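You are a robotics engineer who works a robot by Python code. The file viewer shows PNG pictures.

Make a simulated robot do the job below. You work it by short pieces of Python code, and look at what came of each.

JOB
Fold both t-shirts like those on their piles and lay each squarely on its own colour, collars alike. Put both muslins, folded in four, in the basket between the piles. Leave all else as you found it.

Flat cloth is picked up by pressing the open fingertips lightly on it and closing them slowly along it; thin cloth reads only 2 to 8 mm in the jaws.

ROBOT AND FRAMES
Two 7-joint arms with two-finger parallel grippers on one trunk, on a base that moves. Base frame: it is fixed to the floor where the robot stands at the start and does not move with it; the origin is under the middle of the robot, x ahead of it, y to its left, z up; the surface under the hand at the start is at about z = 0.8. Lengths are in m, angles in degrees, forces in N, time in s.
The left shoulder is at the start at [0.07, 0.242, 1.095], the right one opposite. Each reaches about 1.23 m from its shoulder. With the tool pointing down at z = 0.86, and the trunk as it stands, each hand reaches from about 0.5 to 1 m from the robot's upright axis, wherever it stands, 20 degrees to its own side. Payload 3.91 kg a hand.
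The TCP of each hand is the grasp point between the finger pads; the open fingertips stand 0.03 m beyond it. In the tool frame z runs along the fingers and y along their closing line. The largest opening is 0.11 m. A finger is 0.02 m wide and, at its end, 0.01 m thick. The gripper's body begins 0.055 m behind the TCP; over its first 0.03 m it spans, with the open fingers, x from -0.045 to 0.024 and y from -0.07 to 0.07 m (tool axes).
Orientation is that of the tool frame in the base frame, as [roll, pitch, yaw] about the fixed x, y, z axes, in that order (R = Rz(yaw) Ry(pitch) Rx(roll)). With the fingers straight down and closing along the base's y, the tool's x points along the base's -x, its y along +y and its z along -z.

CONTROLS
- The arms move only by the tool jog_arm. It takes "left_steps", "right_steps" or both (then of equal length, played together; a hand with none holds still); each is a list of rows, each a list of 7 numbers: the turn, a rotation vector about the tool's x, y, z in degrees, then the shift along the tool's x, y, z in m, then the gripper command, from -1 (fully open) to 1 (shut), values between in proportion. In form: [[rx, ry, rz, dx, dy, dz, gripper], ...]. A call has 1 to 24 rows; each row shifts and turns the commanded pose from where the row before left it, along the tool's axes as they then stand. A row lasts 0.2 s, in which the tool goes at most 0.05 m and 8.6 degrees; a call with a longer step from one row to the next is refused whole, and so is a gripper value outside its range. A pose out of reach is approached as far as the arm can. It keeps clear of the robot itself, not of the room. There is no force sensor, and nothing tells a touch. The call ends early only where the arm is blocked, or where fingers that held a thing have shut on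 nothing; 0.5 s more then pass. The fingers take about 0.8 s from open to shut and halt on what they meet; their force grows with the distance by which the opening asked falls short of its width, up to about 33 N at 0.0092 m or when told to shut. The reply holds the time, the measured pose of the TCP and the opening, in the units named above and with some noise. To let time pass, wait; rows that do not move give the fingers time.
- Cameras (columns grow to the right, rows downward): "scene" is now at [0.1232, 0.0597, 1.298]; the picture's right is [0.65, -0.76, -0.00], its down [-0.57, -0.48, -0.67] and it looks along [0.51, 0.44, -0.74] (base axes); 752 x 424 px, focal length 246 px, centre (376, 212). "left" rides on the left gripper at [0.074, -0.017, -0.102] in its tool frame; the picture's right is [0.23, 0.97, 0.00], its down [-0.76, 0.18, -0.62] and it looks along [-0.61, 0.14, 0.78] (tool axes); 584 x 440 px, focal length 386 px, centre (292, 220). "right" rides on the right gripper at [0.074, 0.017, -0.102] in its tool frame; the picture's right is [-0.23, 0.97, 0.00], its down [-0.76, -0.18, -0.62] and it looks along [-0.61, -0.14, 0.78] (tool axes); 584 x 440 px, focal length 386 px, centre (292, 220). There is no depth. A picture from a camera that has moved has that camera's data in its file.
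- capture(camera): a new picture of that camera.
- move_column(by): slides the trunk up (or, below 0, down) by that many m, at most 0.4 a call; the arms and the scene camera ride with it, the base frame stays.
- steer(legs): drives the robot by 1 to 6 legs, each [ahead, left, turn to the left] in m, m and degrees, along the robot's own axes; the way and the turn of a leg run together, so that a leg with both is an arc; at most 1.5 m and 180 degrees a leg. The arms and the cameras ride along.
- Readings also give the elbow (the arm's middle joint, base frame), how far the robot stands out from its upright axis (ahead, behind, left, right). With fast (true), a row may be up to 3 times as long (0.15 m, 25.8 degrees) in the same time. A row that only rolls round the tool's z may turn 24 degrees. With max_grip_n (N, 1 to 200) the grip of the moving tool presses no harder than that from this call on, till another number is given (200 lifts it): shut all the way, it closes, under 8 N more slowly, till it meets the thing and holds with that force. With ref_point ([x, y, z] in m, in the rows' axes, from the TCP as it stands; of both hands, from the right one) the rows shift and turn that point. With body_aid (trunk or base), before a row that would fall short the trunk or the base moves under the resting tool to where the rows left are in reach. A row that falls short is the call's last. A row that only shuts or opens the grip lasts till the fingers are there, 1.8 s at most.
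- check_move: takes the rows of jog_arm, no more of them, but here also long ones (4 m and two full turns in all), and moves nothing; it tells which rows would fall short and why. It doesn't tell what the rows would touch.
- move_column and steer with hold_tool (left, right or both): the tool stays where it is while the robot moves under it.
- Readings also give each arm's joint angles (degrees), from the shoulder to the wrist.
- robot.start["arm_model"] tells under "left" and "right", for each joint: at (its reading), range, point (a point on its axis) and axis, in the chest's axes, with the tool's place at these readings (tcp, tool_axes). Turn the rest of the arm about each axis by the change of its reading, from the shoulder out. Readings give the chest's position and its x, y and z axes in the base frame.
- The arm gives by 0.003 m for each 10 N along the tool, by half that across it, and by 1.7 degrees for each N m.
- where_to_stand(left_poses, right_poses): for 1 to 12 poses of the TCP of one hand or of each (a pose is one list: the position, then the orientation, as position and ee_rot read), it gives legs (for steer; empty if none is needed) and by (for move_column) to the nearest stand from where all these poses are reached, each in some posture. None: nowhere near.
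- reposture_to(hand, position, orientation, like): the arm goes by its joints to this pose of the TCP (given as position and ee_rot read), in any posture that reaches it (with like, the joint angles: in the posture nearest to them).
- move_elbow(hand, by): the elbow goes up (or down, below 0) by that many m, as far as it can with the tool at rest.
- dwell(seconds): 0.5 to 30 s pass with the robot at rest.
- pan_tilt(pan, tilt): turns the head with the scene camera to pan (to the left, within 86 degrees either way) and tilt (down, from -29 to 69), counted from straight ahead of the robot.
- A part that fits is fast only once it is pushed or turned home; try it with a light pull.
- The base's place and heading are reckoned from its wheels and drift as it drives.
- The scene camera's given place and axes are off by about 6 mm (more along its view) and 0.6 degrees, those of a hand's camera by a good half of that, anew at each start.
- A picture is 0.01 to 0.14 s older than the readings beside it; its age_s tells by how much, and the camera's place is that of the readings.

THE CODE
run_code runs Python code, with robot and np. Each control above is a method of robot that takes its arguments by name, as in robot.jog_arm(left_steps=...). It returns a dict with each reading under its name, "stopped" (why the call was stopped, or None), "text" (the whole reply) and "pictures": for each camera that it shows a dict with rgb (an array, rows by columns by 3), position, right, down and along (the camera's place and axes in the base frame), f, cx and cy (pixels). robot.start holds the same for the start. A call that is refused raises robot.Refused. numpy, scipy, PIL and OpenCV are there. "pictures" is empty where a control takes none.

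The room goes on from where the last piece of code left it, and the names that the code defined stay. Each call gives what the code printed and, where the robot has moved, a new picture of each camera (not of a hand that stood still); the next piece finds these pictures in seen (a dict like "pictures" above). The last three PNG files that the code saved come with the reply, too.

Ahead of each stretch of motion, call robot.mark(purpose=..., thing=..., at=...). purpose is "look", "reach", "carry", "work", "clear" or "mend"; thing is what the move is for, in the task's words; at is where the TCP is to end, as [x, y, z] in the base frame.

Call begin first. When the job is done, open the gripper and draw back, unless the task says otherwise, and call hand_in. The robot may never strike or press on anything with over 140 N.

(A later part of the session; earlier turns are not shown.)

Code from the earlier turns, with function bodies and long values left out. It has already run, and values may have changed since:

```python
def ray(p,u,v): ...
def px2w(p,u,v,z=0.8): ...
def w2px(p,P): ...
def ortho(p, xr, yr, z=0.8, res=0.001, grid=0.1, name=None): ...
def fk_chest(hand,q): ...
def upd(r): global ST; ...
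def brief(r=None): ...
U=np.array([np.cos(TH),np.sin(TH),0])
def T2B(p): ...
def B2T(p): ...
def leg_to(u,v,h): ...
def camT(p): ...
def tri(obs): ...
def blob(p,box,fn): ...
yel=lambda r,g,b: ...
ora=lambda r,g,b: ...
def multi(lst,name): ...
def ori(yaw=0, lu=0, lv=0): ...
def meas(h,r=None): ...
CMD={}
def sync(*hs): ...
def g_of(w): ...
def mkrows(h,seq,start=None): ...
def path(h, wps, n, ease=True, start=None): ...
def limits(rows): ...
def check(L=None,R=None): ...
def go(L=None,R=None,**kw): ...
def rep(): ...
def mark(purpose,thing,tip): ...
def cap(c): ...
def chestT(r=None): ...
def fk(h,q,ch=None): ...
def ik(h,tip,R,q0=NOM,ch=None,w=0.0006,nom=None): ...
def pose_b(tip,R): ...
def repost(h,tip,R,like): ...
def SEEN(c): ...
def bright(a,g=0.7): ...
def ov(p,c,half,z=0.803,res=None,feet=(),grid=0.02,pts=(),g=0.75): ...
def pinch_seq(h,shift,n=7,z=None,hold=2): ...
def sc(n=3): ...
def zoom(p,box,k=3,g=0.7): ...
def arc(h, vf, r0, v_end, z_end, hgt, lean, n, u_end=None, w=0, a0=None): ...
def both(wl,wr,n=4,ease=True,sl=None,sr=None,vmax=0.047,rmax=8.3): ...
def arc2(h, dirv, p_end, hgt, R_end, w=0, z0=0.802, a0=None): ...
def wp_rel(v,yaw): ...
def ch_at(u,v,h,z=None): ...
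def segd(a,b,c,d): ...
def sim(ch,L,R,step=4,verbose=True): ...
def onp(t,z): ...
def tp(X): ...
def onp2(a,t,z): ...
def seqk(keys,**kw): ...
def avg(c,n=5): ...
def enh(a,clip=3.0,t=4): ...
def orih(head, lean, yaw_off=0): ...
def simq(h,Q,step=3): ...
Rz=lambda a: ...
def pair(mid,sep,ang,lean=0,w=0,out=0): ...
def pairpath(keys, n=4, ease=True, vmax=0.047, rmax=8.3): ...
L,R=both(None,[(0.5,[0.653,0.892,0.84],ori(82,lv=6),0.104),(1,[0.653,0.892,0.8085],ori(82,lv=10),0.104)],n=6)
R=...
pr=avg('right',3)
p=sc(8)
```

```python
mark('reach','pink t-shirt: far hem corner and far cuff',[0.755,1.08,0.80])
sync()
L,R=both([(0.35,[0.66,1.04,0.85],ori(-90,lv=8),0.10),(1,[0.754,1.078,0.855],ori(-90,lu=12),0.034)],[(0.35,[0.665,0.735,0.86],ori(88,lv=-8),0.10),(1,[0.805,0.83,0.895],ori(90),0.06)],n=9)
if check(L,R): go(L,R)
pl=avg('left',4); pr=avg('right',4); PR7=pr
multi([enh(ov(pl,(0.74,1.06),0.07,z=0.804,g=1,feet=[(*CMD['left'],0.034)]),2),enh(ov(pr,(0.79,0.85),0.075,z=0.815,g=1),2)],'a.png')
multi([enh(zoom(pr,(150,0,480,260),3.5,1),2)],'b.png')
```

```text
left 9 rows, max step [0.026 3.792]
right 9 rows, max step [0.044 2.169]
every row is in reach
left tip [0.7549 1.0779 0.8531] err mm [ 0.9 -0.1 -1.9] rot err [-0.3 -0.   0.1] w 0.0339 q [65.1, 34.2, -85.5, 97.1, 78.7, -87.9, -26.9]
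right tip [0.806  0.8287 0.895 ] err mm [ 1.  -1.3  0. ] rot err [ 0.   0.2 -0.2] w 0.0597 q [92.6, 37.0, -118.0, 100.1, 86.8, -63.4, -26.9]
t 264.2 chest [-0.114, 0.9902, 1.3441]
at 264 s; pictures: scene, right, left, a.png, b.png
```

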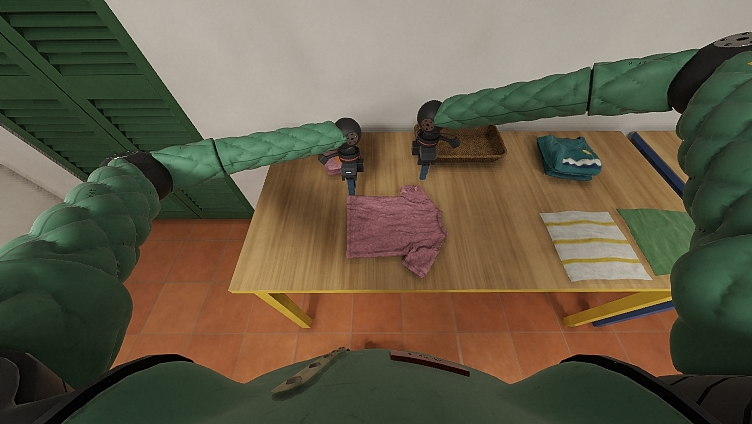

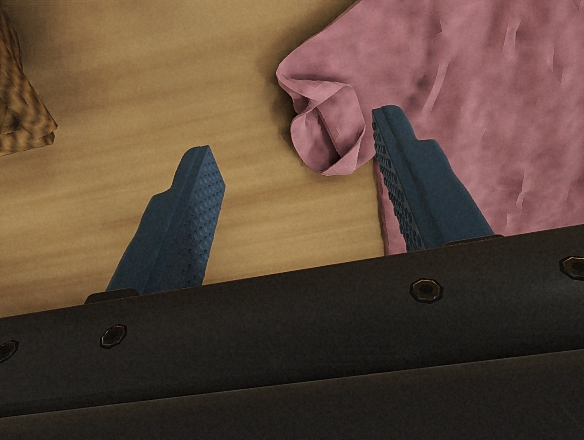

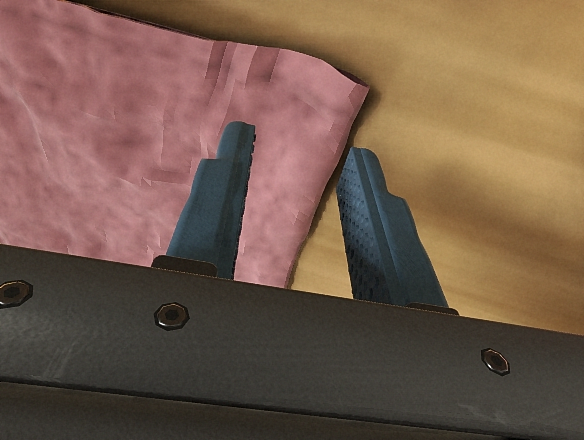

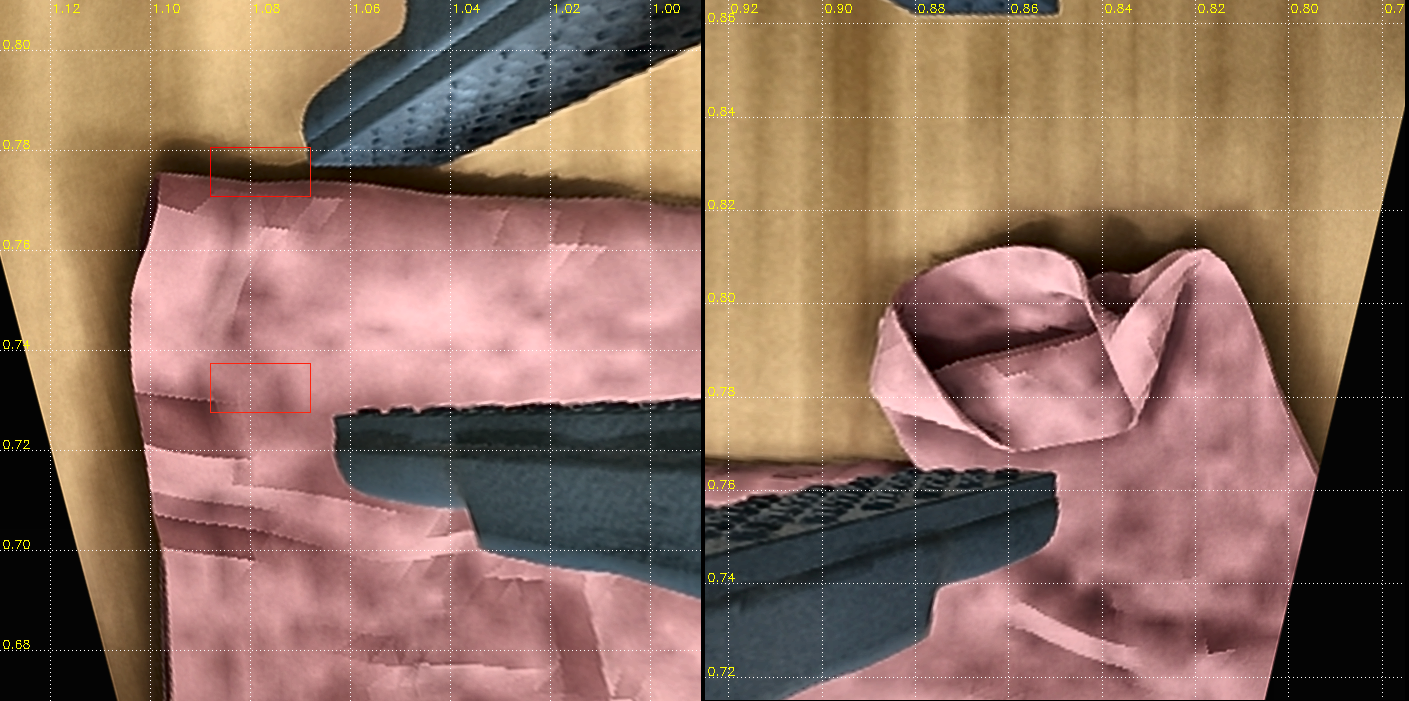

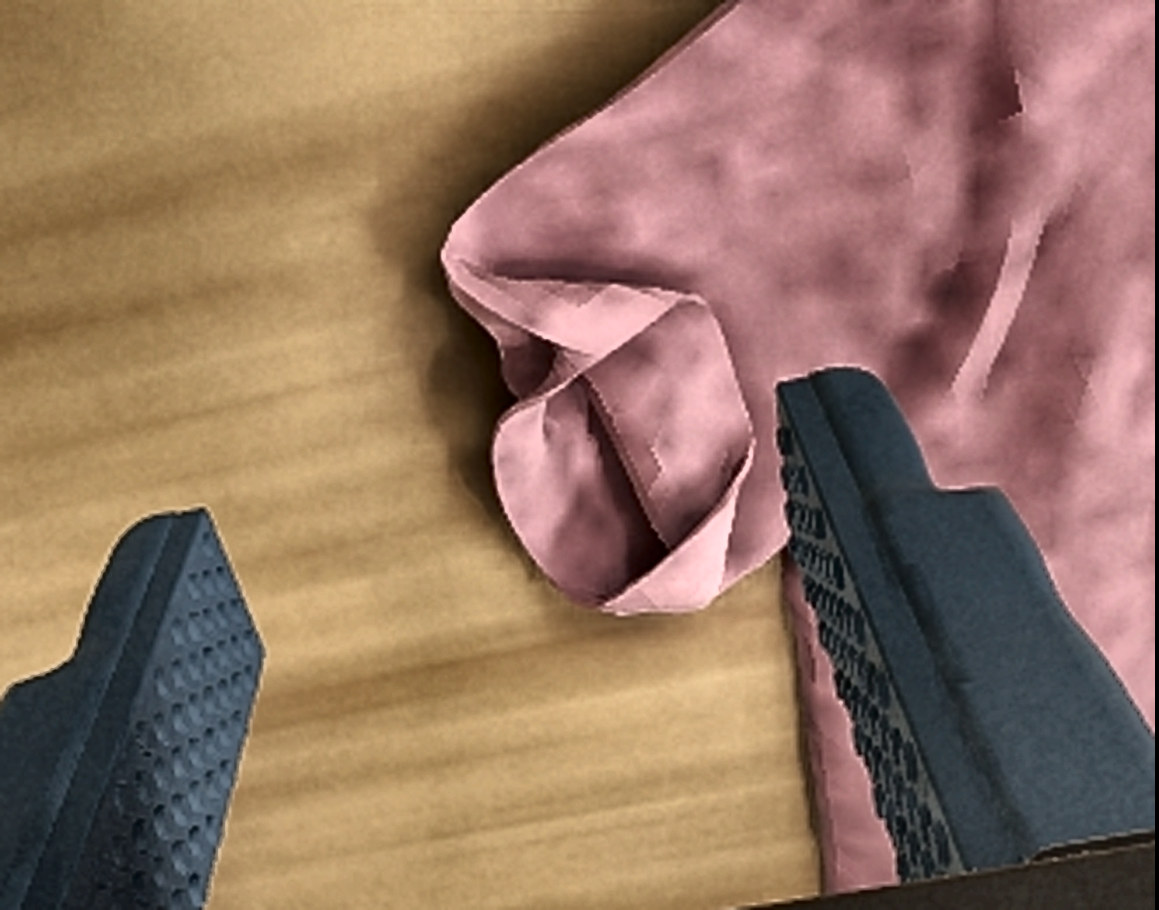

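```python
sync()
oL=ori(-90,lu=12); oR=ori(90,lu=0)
L,R=both([(0.55,[0.761,1.085,0.82],oL,0.033),(1,[0.761,1.085,0.8028],oL,0.033)],[(0.55,[0.791,0.849,0.85],oR,0.056),(1,[0.791,0.849,0.8115],oR,0.056)],n=7); go(L,R)
mark('work','pink t-shirt: fold the far side in',[0.63,0.85,0.82])
L=path('left',[(1,[0.748,1.085,0.8022],ori(-90,lu=20),0)],7,ease=False); L+=[L[-1]]
R=path('right',[(1,[0.792,0.849,0.8115],oR,0)],7,ease=False); R+=[R[-1]]
L+=path('left',[(1,[0.742,1.085,0.814],ori(-90,lu=12),0)],4,start=L[-1]); R+=path('right',[(1,[0.783,0.849,0.838],ori(90,lu=-5),0)],4,start=R[-1])
go(L,R)
pl=avg('left',3); pr=avg('right',3); p=sc(4)
multi([enh(zoom(pl,(100,0,500,300),2,1),2),enh(zoom(pr,(100,0,500,300),2,1),2)],'b.png')
multi([enh(ov(p,(0.64,0.92),0.24,z=0.804,grid=0.05,g=1),2)],'a.png')
```

```text
left tip [0.761  1.0849 0.8062] err mm [-0.  -0.1  3.4] rot err [-0.1 -0.1 -0.2] w 0.0335 q [62.7, 33.3, -86.5, 93.2, 76.5, -85.3, -29.7]
right tip [0.7914 0.85   0.8117] err mm [0.4 1.  0.2] rot err [-0.  -0.3 -0.2] w 0.0569 q [86.6, 33.6, -119.6, 97.0, 81.5, -58.9, -23.5]
t 266.7 chest [-0.1155, 0.9901, 1.3452]
left tip [0.7413 1.0861 0.8147] err mm [-0.7  1.1  0.7] rot err [-0.1  0.1 -0.2] w 0.0023 q [62.4, 34.7, -86.1, 96.7, 76.3, -86.1, -27.7]
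right tip [0.7828 0.8494 0.8386] err mm [-0.2  0.4  0.6] rot err [ 0.2 -0.1 -0.2] w 0.0 q [89.1, 35.6, -120.4, 102.6, 75.6, -58.0, -17.7]
t 270.2 chest [-0.1146, 0.9905, 1.3442]
at 270 s; pictures: scene, right, left, b.png, a.png
```

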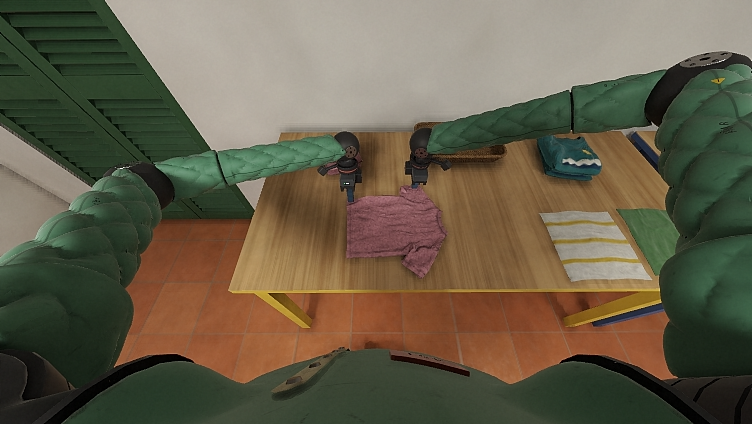

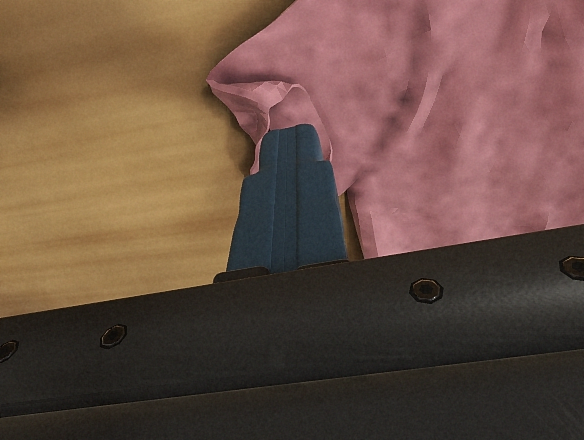

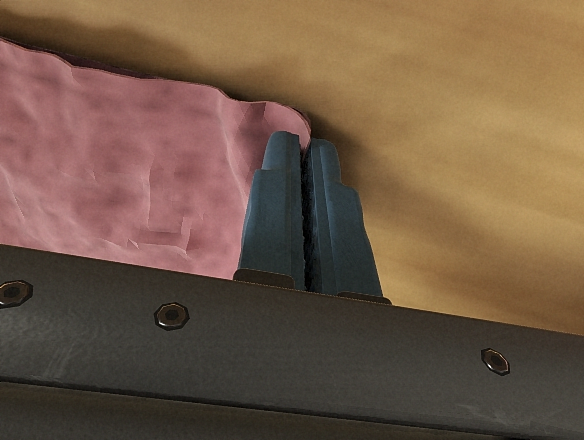

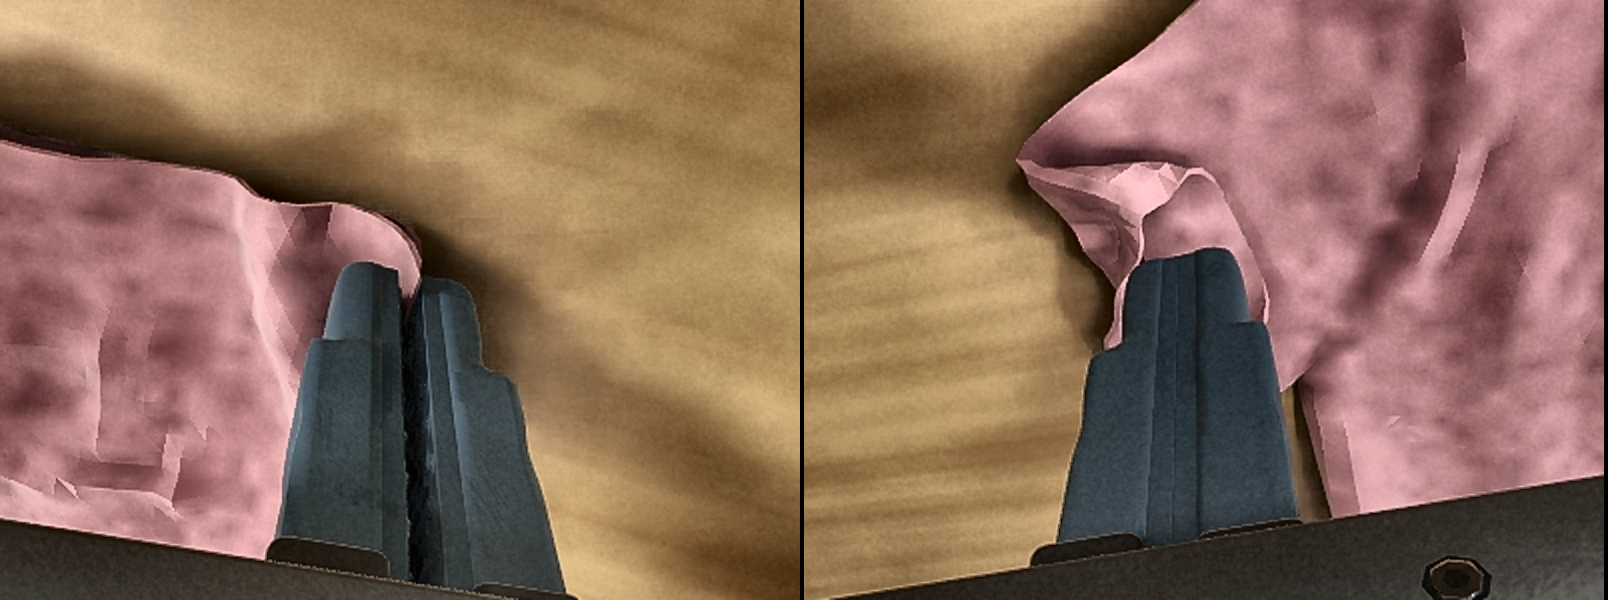

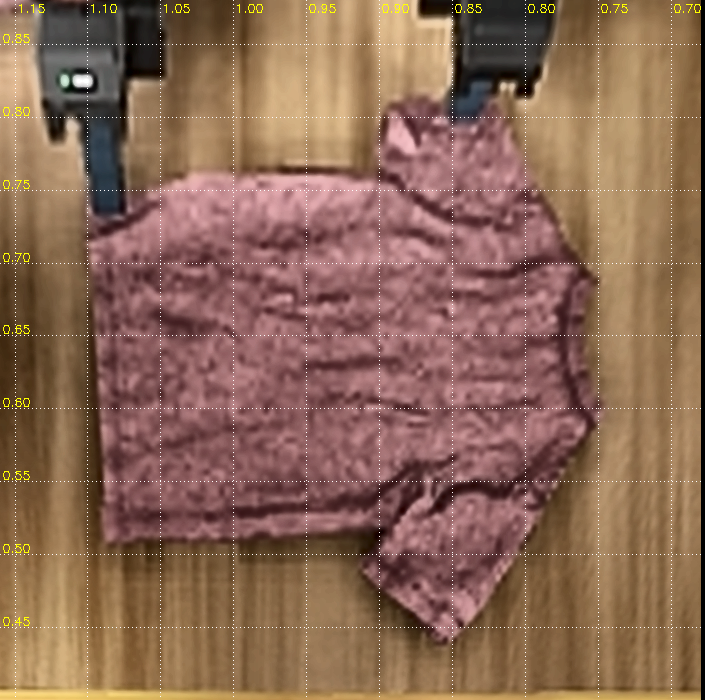

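```python
mark('mend','pink t-shirt: flatten and retake the far cuff',[0.82,0.85,0.803])
sync('right')
oR=ori(90,lu=-2)
R=path('right',[(0.5,[0.755,0.846,0.832],oR,0.002),(1,[0.750,0.846,0.8035],oR,0.002)],6)
R+=path('right',[(1,[0.795,0.846,0.8045],oR,0.092)],10,ease=False,start=R[-1])
R+=path('right',[(0.5,[0.797,0.846,0.83],ori(90,lu=2),0.092),(1,[0.815,0.846,0.85],ori(90,lu=10),0.04)],6,start=R[-1])
if check(None,R): go(None,R)
pr=avg('right',3); p=sc(4)
multi([enh(ov(p,(0.64,0.92),0.24,z=0.804,grid=0.05,g=1),2),enh(ov(pr,(0.80,0.85),0.075,z=0.805,g=1,feet=[(*CMD['right'],0.04)]),2)],'a.png')
```

```text
right 22 rows, max step [0.013 3.88 ]
every row is in reach
left tip [0.7412 1.0861 0.8142] err mm [-0.8  1.1  0.2] rot err [-0.1  0.1 -0.2] w 0.0023 q [63.0, 34.7, -86.9, 96.8, 76.7, -85.6, -27.5]
right tip [0.8148 0.8461 0.8496] err mm [-0.2  0.1 -0.4] rot err [-0.1 -0.3  0.4] w 0.0406 q [87.5, 32.3, -116.2, 90.5, 95.7, -67.6, -35.1]
t 274.9 chest [-0.1138, 0.991, 1.3442]
at 275 s; pictures: scene, right, a.png
```

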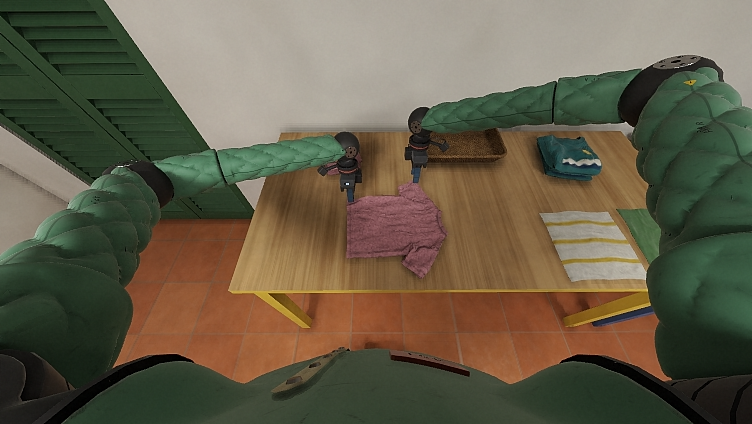

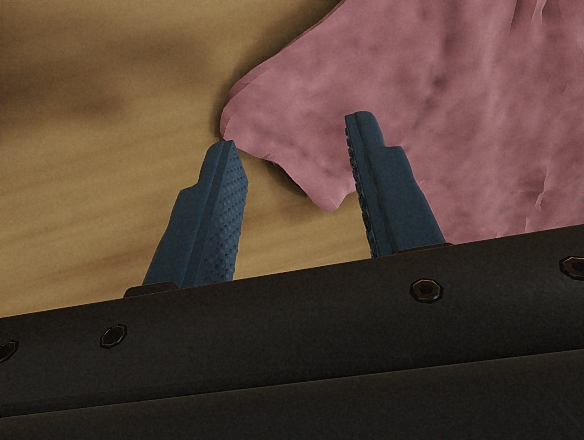

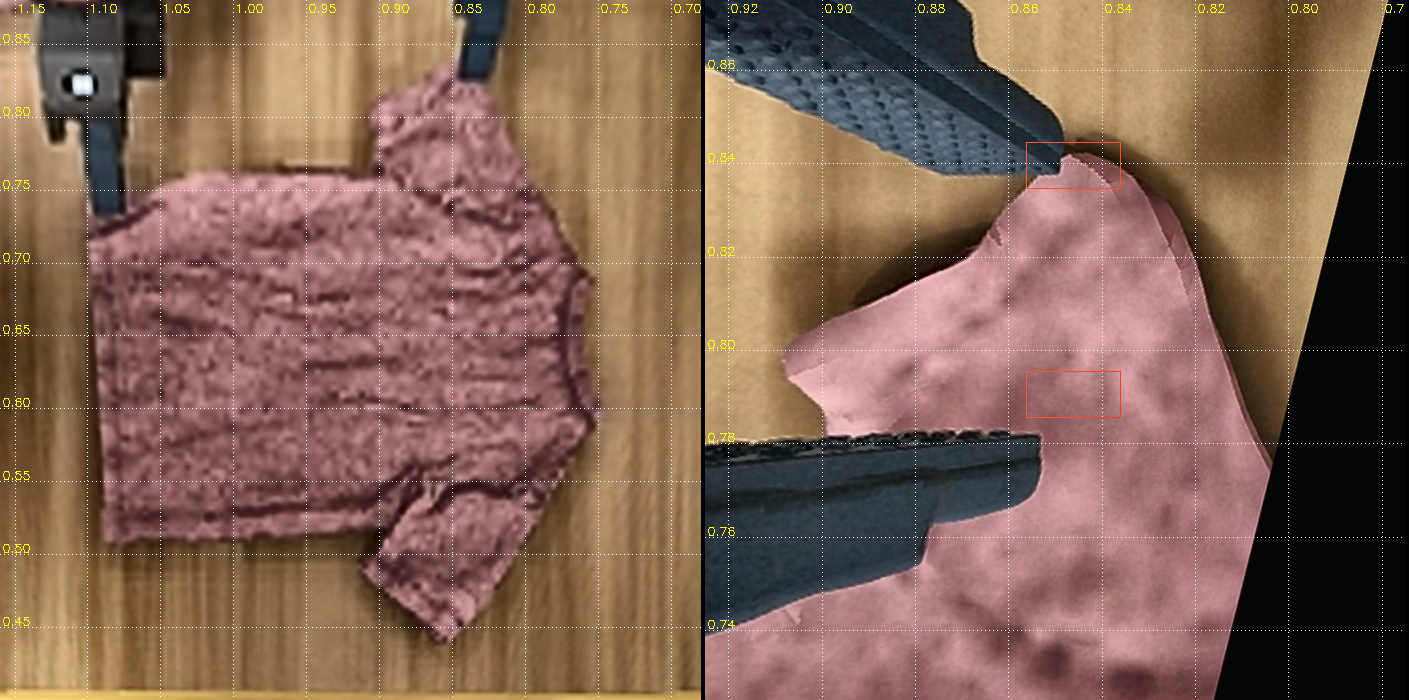

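```python
sync('right')
oR=ori(90,lu=11)
L,R=both(None,[(0.55,[0.826,0.847,0.82],oR,0.04),(1,[0.826,0.847,0.804],oR,0.04)],n=5); go(L,R)
mark('work','pink t-shirt: fold the far side in',[0.63,0.85,0.82])
R=path('right',[(1,[0.809,0.847,0.8025],ori(90,lu=18),0)],7,ease=False); R+=[R[-1]]
R+=path('right',[(1,[0.80,0.847,0.832],ori(90,lu=12),0)],4,start=R[-1]); go(None,R)
if ST['right_grip_width']>0.0015:
    L,R=both(arc2('left',U,[0.692,1.084,0.812],0.022,ori(-90,lu=-35)),arc2('right',U,[0.636,0.847,0.813],0.065,ori(90,lu=-35)),n=12)
    if check(L,R): go(L,R)
pl=avg('left',3); pr=avg('right',3); p=sc(4)
multi([enh(zoom(pl,(100,0,500,300),2,1),2),enh(zoom(pr,(100,0,500,300),2,1),2)],'b.png')
multi([enh(ov(p,(0.64,0.92),0.24,z=0.806,grid=0.05,g=1),2)],'a.png')
```

```text
left tip [0.741  1.0861 0.8145] err mm [-1.   1.1  0.5] rot err [-0.1  0.1 -0.2] w 0.0023 q [63.0, 34.7, -86.9, 96.8, 76.7, -85.7, -27.5]
right tip [0.8258 0.8478 0.8058] err mm [-0.2  0.8  1.8] rot err [-0.1  0.1 -0.1] w 0.0402 q [84.4, 29.9, -116.6, 85.0, 96.7, -66.4, -37.6]
t 276.1 chest [-0.1141, 0.9908, 1.3435]
left tip [0.7411 1.0861 0.8143] err mm [-0.9  1.1  0.3] rot err [-0.1  0.1 -0.2] w 0.0023 q [63.0, 34.7, -86.9, 96.7, 76.7, -85.6, -27.5]
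right tip [0.7996 0.8476 0.8317] err mm [-0.4  0.6 -0.3] rot err [-0.1  0.3 -0. ] w 0.0031 q [86.2, 31.9, -116.6, 90.0, 97.1, -67.9, -35.3]
t 279.0 chest [-0.1142, 0.9907, 1.344]
left 12 rows, max step [0.012 5.974]
right 12 rows, max step [0.032 5.974]
every row is in reach
left tip [0.6912 1.0847 0.8129] err mm [-0.8  0.7  0.9] rot err [ 0.   0.  -0.1] w 0.0023 q [56.2, 41.7, -94.7, 120.2, 18.0, -78.1, 0.1]
right tip [0.6355 0.8484 0.8134] err mm [-0.5  1.4  0.4] rot err [-0.1  0.2 -0.4] w 0.0031 q [80.2, 41.0, -126.6, 126.8, 17.7, -71.7, 22.1]
t 281.9 chest [-0.1172, 0.9902, 1.344]
at 282 s; pictures: scene, right, left, b.png, a.png
```

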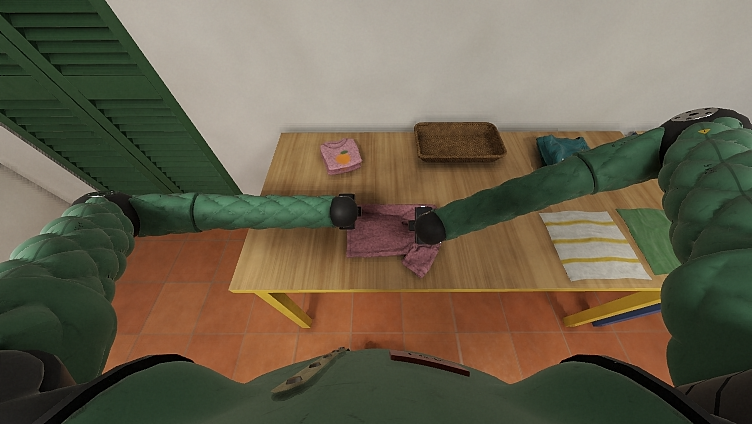

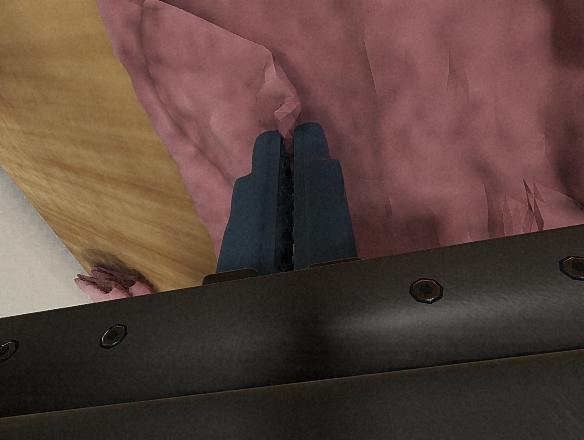

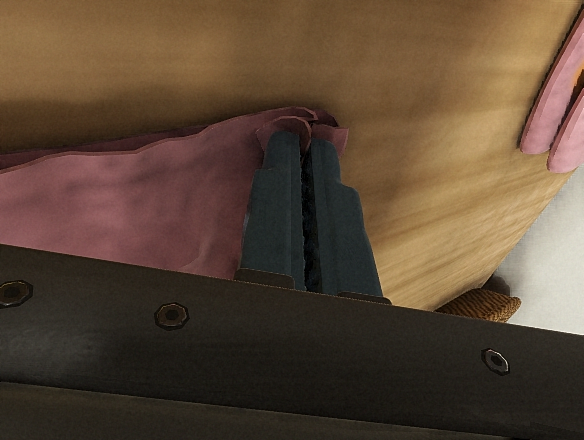

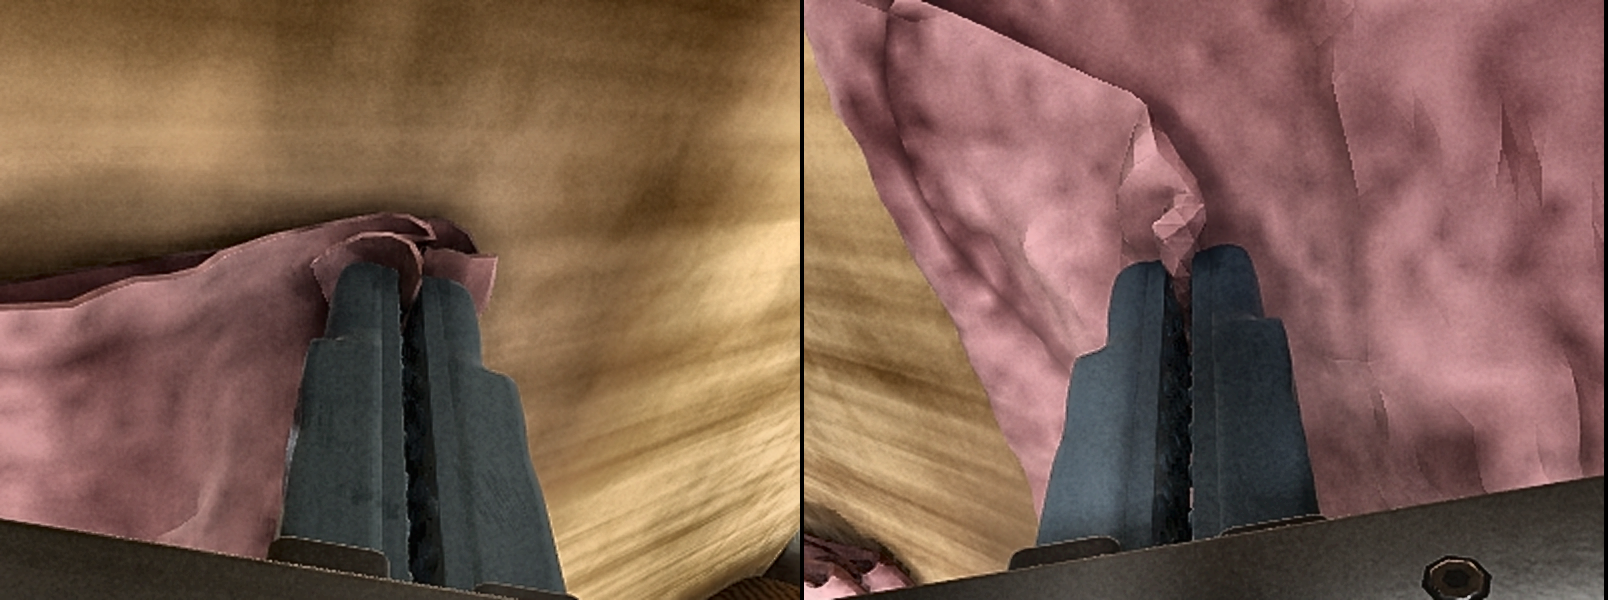

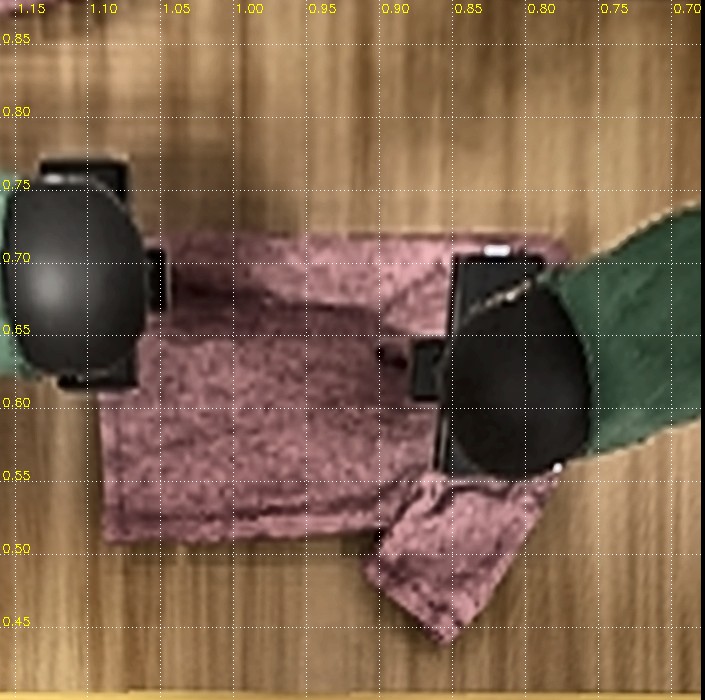

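```python
def rel_wp(u0,v,yaw,sg,adv,z0=0.812,zi=0.808,l0=35):
    return [(0.22,[u0+sg*adv,v,z0],ori(yaw,lu=sg*l0),0),(0.45,[u0+sg*(adv+0.006),v,z0+0.001],ori(yaw,lu=sg*20),0.024),(0.6,[u0+sg*(adv+0.016),v,zi+0.001],ori(yaw,lu=sg*4),0.024),(0.85,[u0+sg*(adv+0.058),v,zi+0.001],ori(yaw,lu=-sg*5),0.024),(1,[u0+sg*(adv+0.072),v,0.84],ori(yaw,lu=0),0.03)]
L,R=both(rel_wp(0.692,1.083,-90,-1,0.024),rel_wp(0.636,0.847,90,-1,0.021),n=18,ease=False)
if check(L,R): go(L,R)
mark('reach','pink t-shirt: near hem corner and near cuff',[0.52,1.075,0.80])
L,R=both([(0.5,[0.55,1.078,0.862],ori(-90,lu=-6),0.033),(1,[0.523,1.075,0.852],ori(-90,lu=-12),0.033)],[(0.5,[0.49,0.852,0.865],ori(90,lu=-6),0.04),(1,[0.456,0.856,0.852],ori(90,lu=-11),0.04)],n=6)
if check(L,R): go(L,R)
pl=avg('left',3); pr=avg('right',3); p=sc(4)
multi([enh(ov(pl,(0.56,1.05),0.1,z=0.804,g=1,feet=[(*CMD['left'],0.033)]),2),enh(ov(pr,(0.49,0.86),0.09,z=0.805,g=1,feet=[(*CMD['right'],0.04)]),2)],'b.png')
multi([enh(ov(p,(0.64,0.92),0.24,z=0.806,grid=0.05,g=1),2)],'a.png')
```

```text
left 18 rows, max step [0.017 5.926]
right 18 rows, max step [0.017 5.926]
every row is in reach
left tip [0.5946 1.0843 0.8404] err mm [-1.4  1.3  0.4] rot err [-0.2  0.1 -0. ] w 0.0308 q [59.8, 42.3, -90.3, 121.9, 59.7, -84.3, -8.3]
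right tip [0.543  0.8478 0.8407] err mm [-0.   0.8  0.7] rot err [-0.1  0.1 -0.4] w 0.0285 q [84.8, 43.4, -122.1, 128.7, 62.4, -65.7, 2.4]
t 287.2 chest [-0.1171, 0.99, 1.3441]
left 6 rows, max step [0.022 2.91 ]
right 6 rows, max step [0.026 2.91 ]
every row is in reach
left tip [0.5215 1.0767 0.8529] err mm [-1.5  1.7  0.9] rot err [-0.1  0.2 -0. ] w 0.0335 q [57.3, 42.9, -94.9, 134.0, 41.6, -88.3, 3.8]
right tip [0.4552 0.858  0.8528] err mm [-0.8  2.   0.8] rot err [ 0.2  0.4 -0.4] w 0.0402 q [80.1, 43.1, -124.8, 141.2, 40.4, -75.0, 20.0]
t 288.7 chest [-0.1182, 0.9899, 1.3437]
at 289 s; pictures: scene, right, left, b.png, a.png
```

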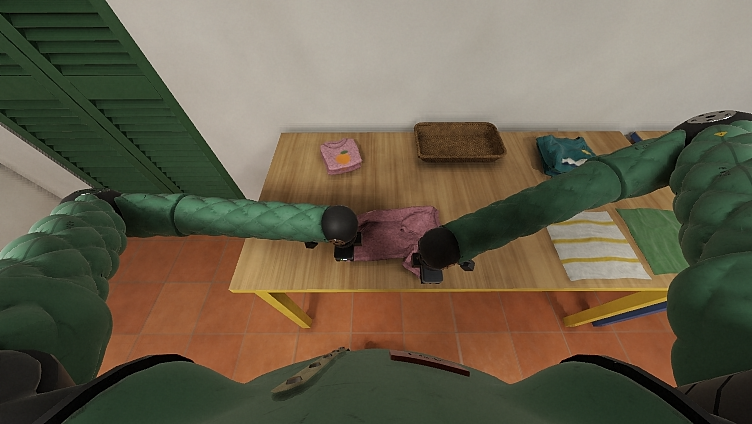

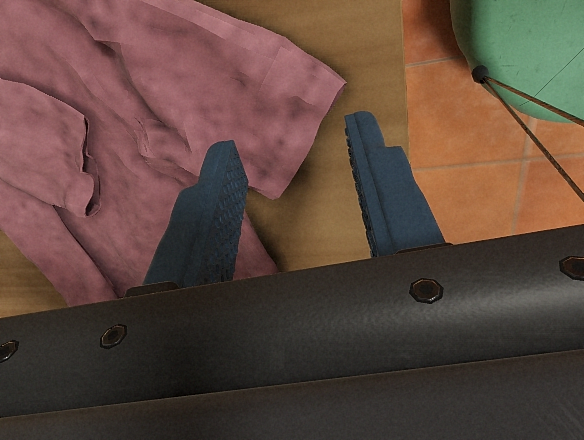

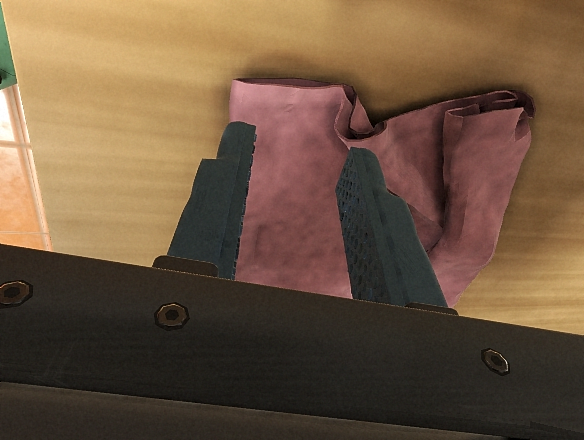

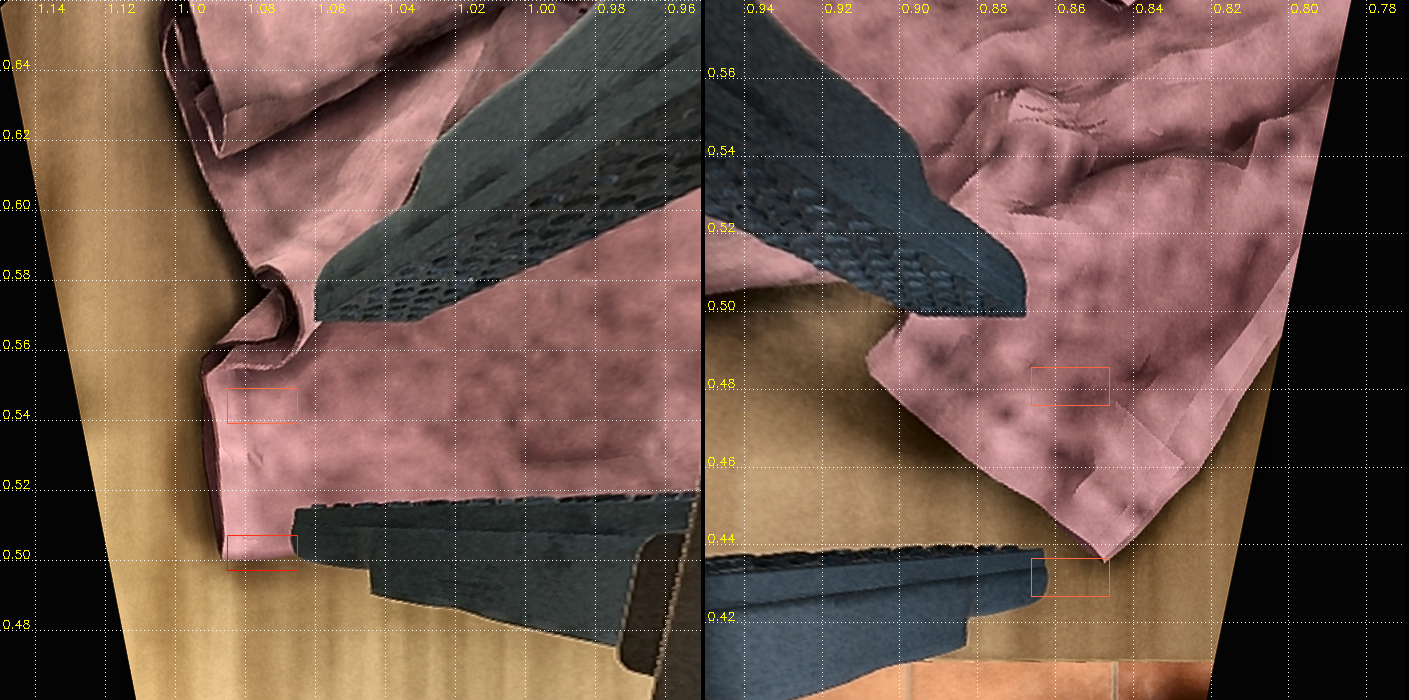

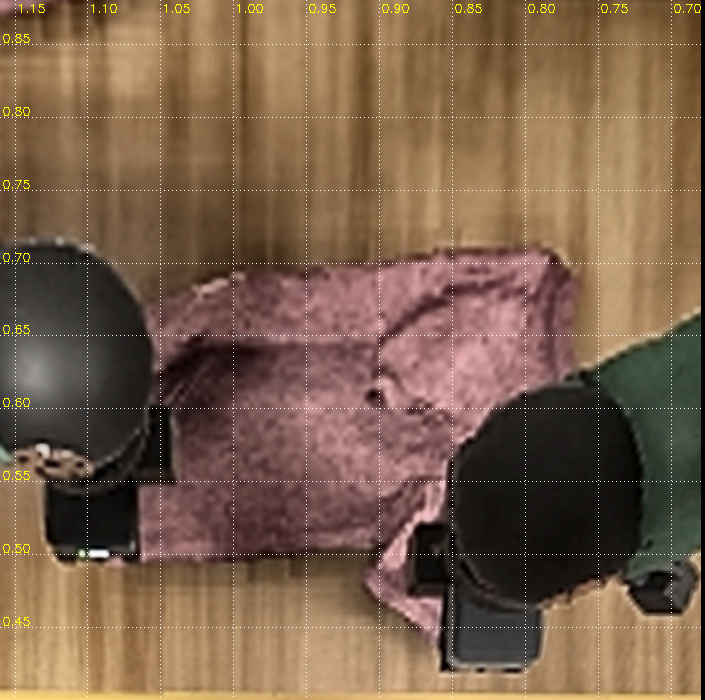

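```python
mark('mend','pink t-shirt: smooth the pleat out of the hem',[0.59,1.072,0.803])
sync()
oL=ori(-90)
L=path('left',[(0.5,[0.566,1.072,0.845],oL,0.052),(1,[0.567,1.072,0.8022],oL,0.052)],7)
L+=path('left',[(1,[0.589,1.072,0.8022],oL,0.096)],8,ease=False,start=L[-1])
L+=path('left',[(0.45,[0.587,1.072,0.835],oL,0.096),(1,[0.53,1.074,0.852],ori(-90,lu=-12),0.033)],8,start=L[-1])
if check(L,None): go(L,None)
pl=avg('left',3); pr=avg('right',3); p=sc(4)
multi([enh(ov(pl,(0.59,1.04),0.13,z=0.804,g=1,feet=[(*CMD['left'],0.033)]),2),enh(ov(p,(0.64,0.92),0.24,z=0.806,grid=0.05,g=1),2)],'b.png')
```

```text
left 23 rows, max step [0.021 4.489]
every row is in reach
left tip [0.531  1.0735 0.852 ] err mm [ 1.  -0.5 -0. ] rot err [ 0.1 -0.2 -0.1] w 0.0328 q [57.8, 42.4, -94.9, 133.0, 41.7, -88.1, 3.4]
right tip [0.4556 0.8578 0.8529] err mm [ 0.4 -0.1  0.1] rot err [-0.1  0.  -0. ] w 0.0402 q [80.0, 43.1, -124.8, 141.2, 40.4, -75.0, 20.0]
t 294.2 chest [-0.118, 0.9899, 1.3442]
at 294 s; pictures: scene, left, b.png
```

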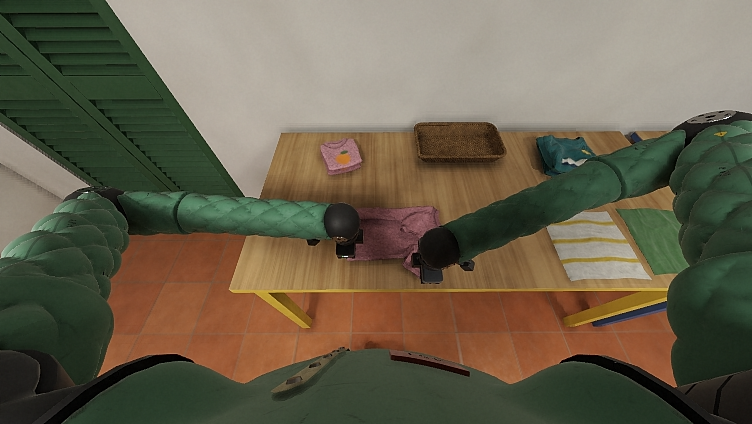

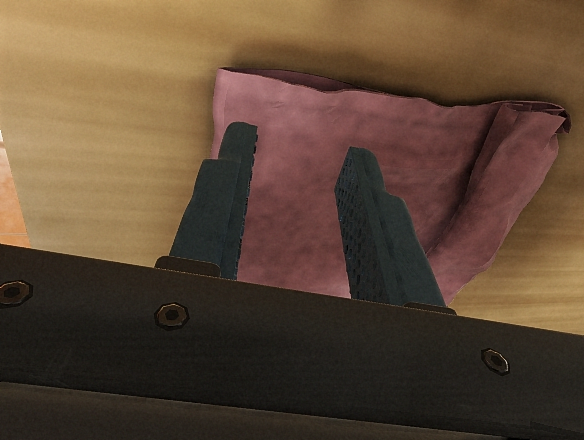

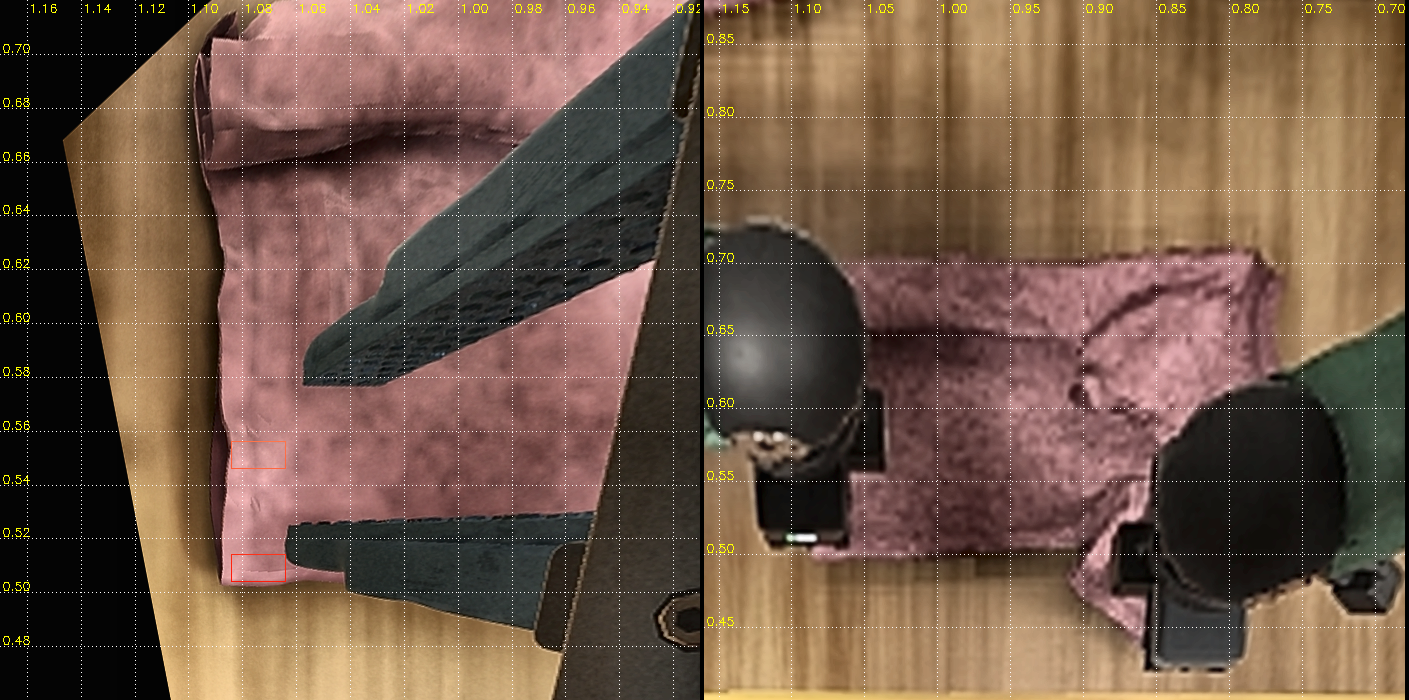

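```python
sync()
mark('reach','pink t-shirt: near hem corner and near cuff',[0.516,1.075,0.80])
oL=ori(-90,lu=-11); oR=ori(90,lu=-10)
L,R=both([(0.55,[0.516,1.074,0.82],oL,0.034),(1,[0.516,1.074,0.8035],oL,0.034)],[(0.55,[0.453,0.849,0.82],oR,0.04),(1,[0.453,0.849,0.8038],oR,0.04)],n=5)
L2=path('left',[(1,[0.530,1.074,0.8022],ori(-90,lu=-19),0)],7,ease=False,start=L[-1]); L2+=[L2[-1]]
R2=path('right',[(1,[0.470,0.849,0.8025],ori(90,lu=-17),0)],7,ease=False,start=R[-1]); R2+=[R2[-1]]
L2+=path('left',[(1,[0.537,1.074,0.815],ori(-90,lu=-10),0)],4,start=L2[-1]); R2+=path('right',[(1,[0.481,0.849,0.833],ori(90,lu=-10),0)],4,start=R2[-1])
if check(L+L2,R+R2):
    go(L,R); mark('work','pink t-shirt: fold the near side in',[0.664,0.849,0.82]); go(L2,R2)
    if min(ST['right_grip_width'],ST['left_grip_width'])>0.0015:
        L,R=both(arc2('left',U,[0.592,1.075,0.812],0.024,ori(-90,lu=35)),arc2('right',U,[0.657,0.850,0.818],0.07,ori(90,lu=35)),n=12)
        if check(L,R): go(L,R)
pl=avg('left',3); pr=avg('right',3); p=sc(4)
multi([enh(zoom(pl,(100,0,500,300),2,1),2),enh(zoom(pr,(100,0,500,300),2,1),2)],'b.png')
multi([enh(ov(p,(0.64,0.92),0.22,z=0.807,grid=0.05,g=1),2)],'a.png')
```

```text
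left 17 rows, max step [0.016 3.038]
right 17 rows, max step [0.015 2.363]
every row is in reach
left tip [0.516  1.0738 0.8052] err mm [ 0.  -0.2  1.7] rot err [ 0.1 -0.  -0.1] w 0.0328 q [54.3, 42.1, -96.9, 130.4, 38.2, -85.4, 3.2]
right tip [0.4525 0.8486 0.8055] err mm [-0.5 -0.4  1.7] rot err [-0.2 -0.4  0.2] w 0.0402 q [76.7, 42.9, -127.2, 137.5, 35.9, -72.5, 19.2]
t 295.8 chest [-0.119, 0.9894, 1.3446]
left tip [0.5375 1.074  0.8152] err mm [ 0.5 -0.   0.2] rot err [0.  0.  0.1] w 0.0023 q [56.3, 42.0, -95.9, 129.0, 42.0, -84.9, 1.7]
right tip [0.4808 0.8489 0.8329] err mm [-0.2 -0.1 -0.1] rot err [-0.1 -0.4  0.1] w 0.0027 q [78.7, 44.6, -123.7, 137.6, 40.7, -72.8, 15.4]
t 298.7 chest [-0.1179, 0.9896, 1.3444]
left 12 rows, max step [0.013 5.72 ]
right 12 rows, max step [0.034 5.72 ]
every row is in reach
left tip [0.5921 1.0747 0.8113] err mm [ 0.1 -0.3 -0.7] rot err [-0.1 -0.1  0.1] w 0.0023 q [58.8, 35.9, -88.5, 102.9, 93.3, -92.3, -22.5]
right tip [0.6571 0.8508 0.8193] err mm [0.1 0.8 1.3] rot err [ 0.  -0.4  0.1] w 0.0027 q [80.6, 34.7, -114.5, 96.3, 109.0, -78.9, -35.2]
t 301.6 chest [-0.1147, 0.9905, 1.3437]
at 302 s; pictures: scene, right, left, b.png, a.png
```

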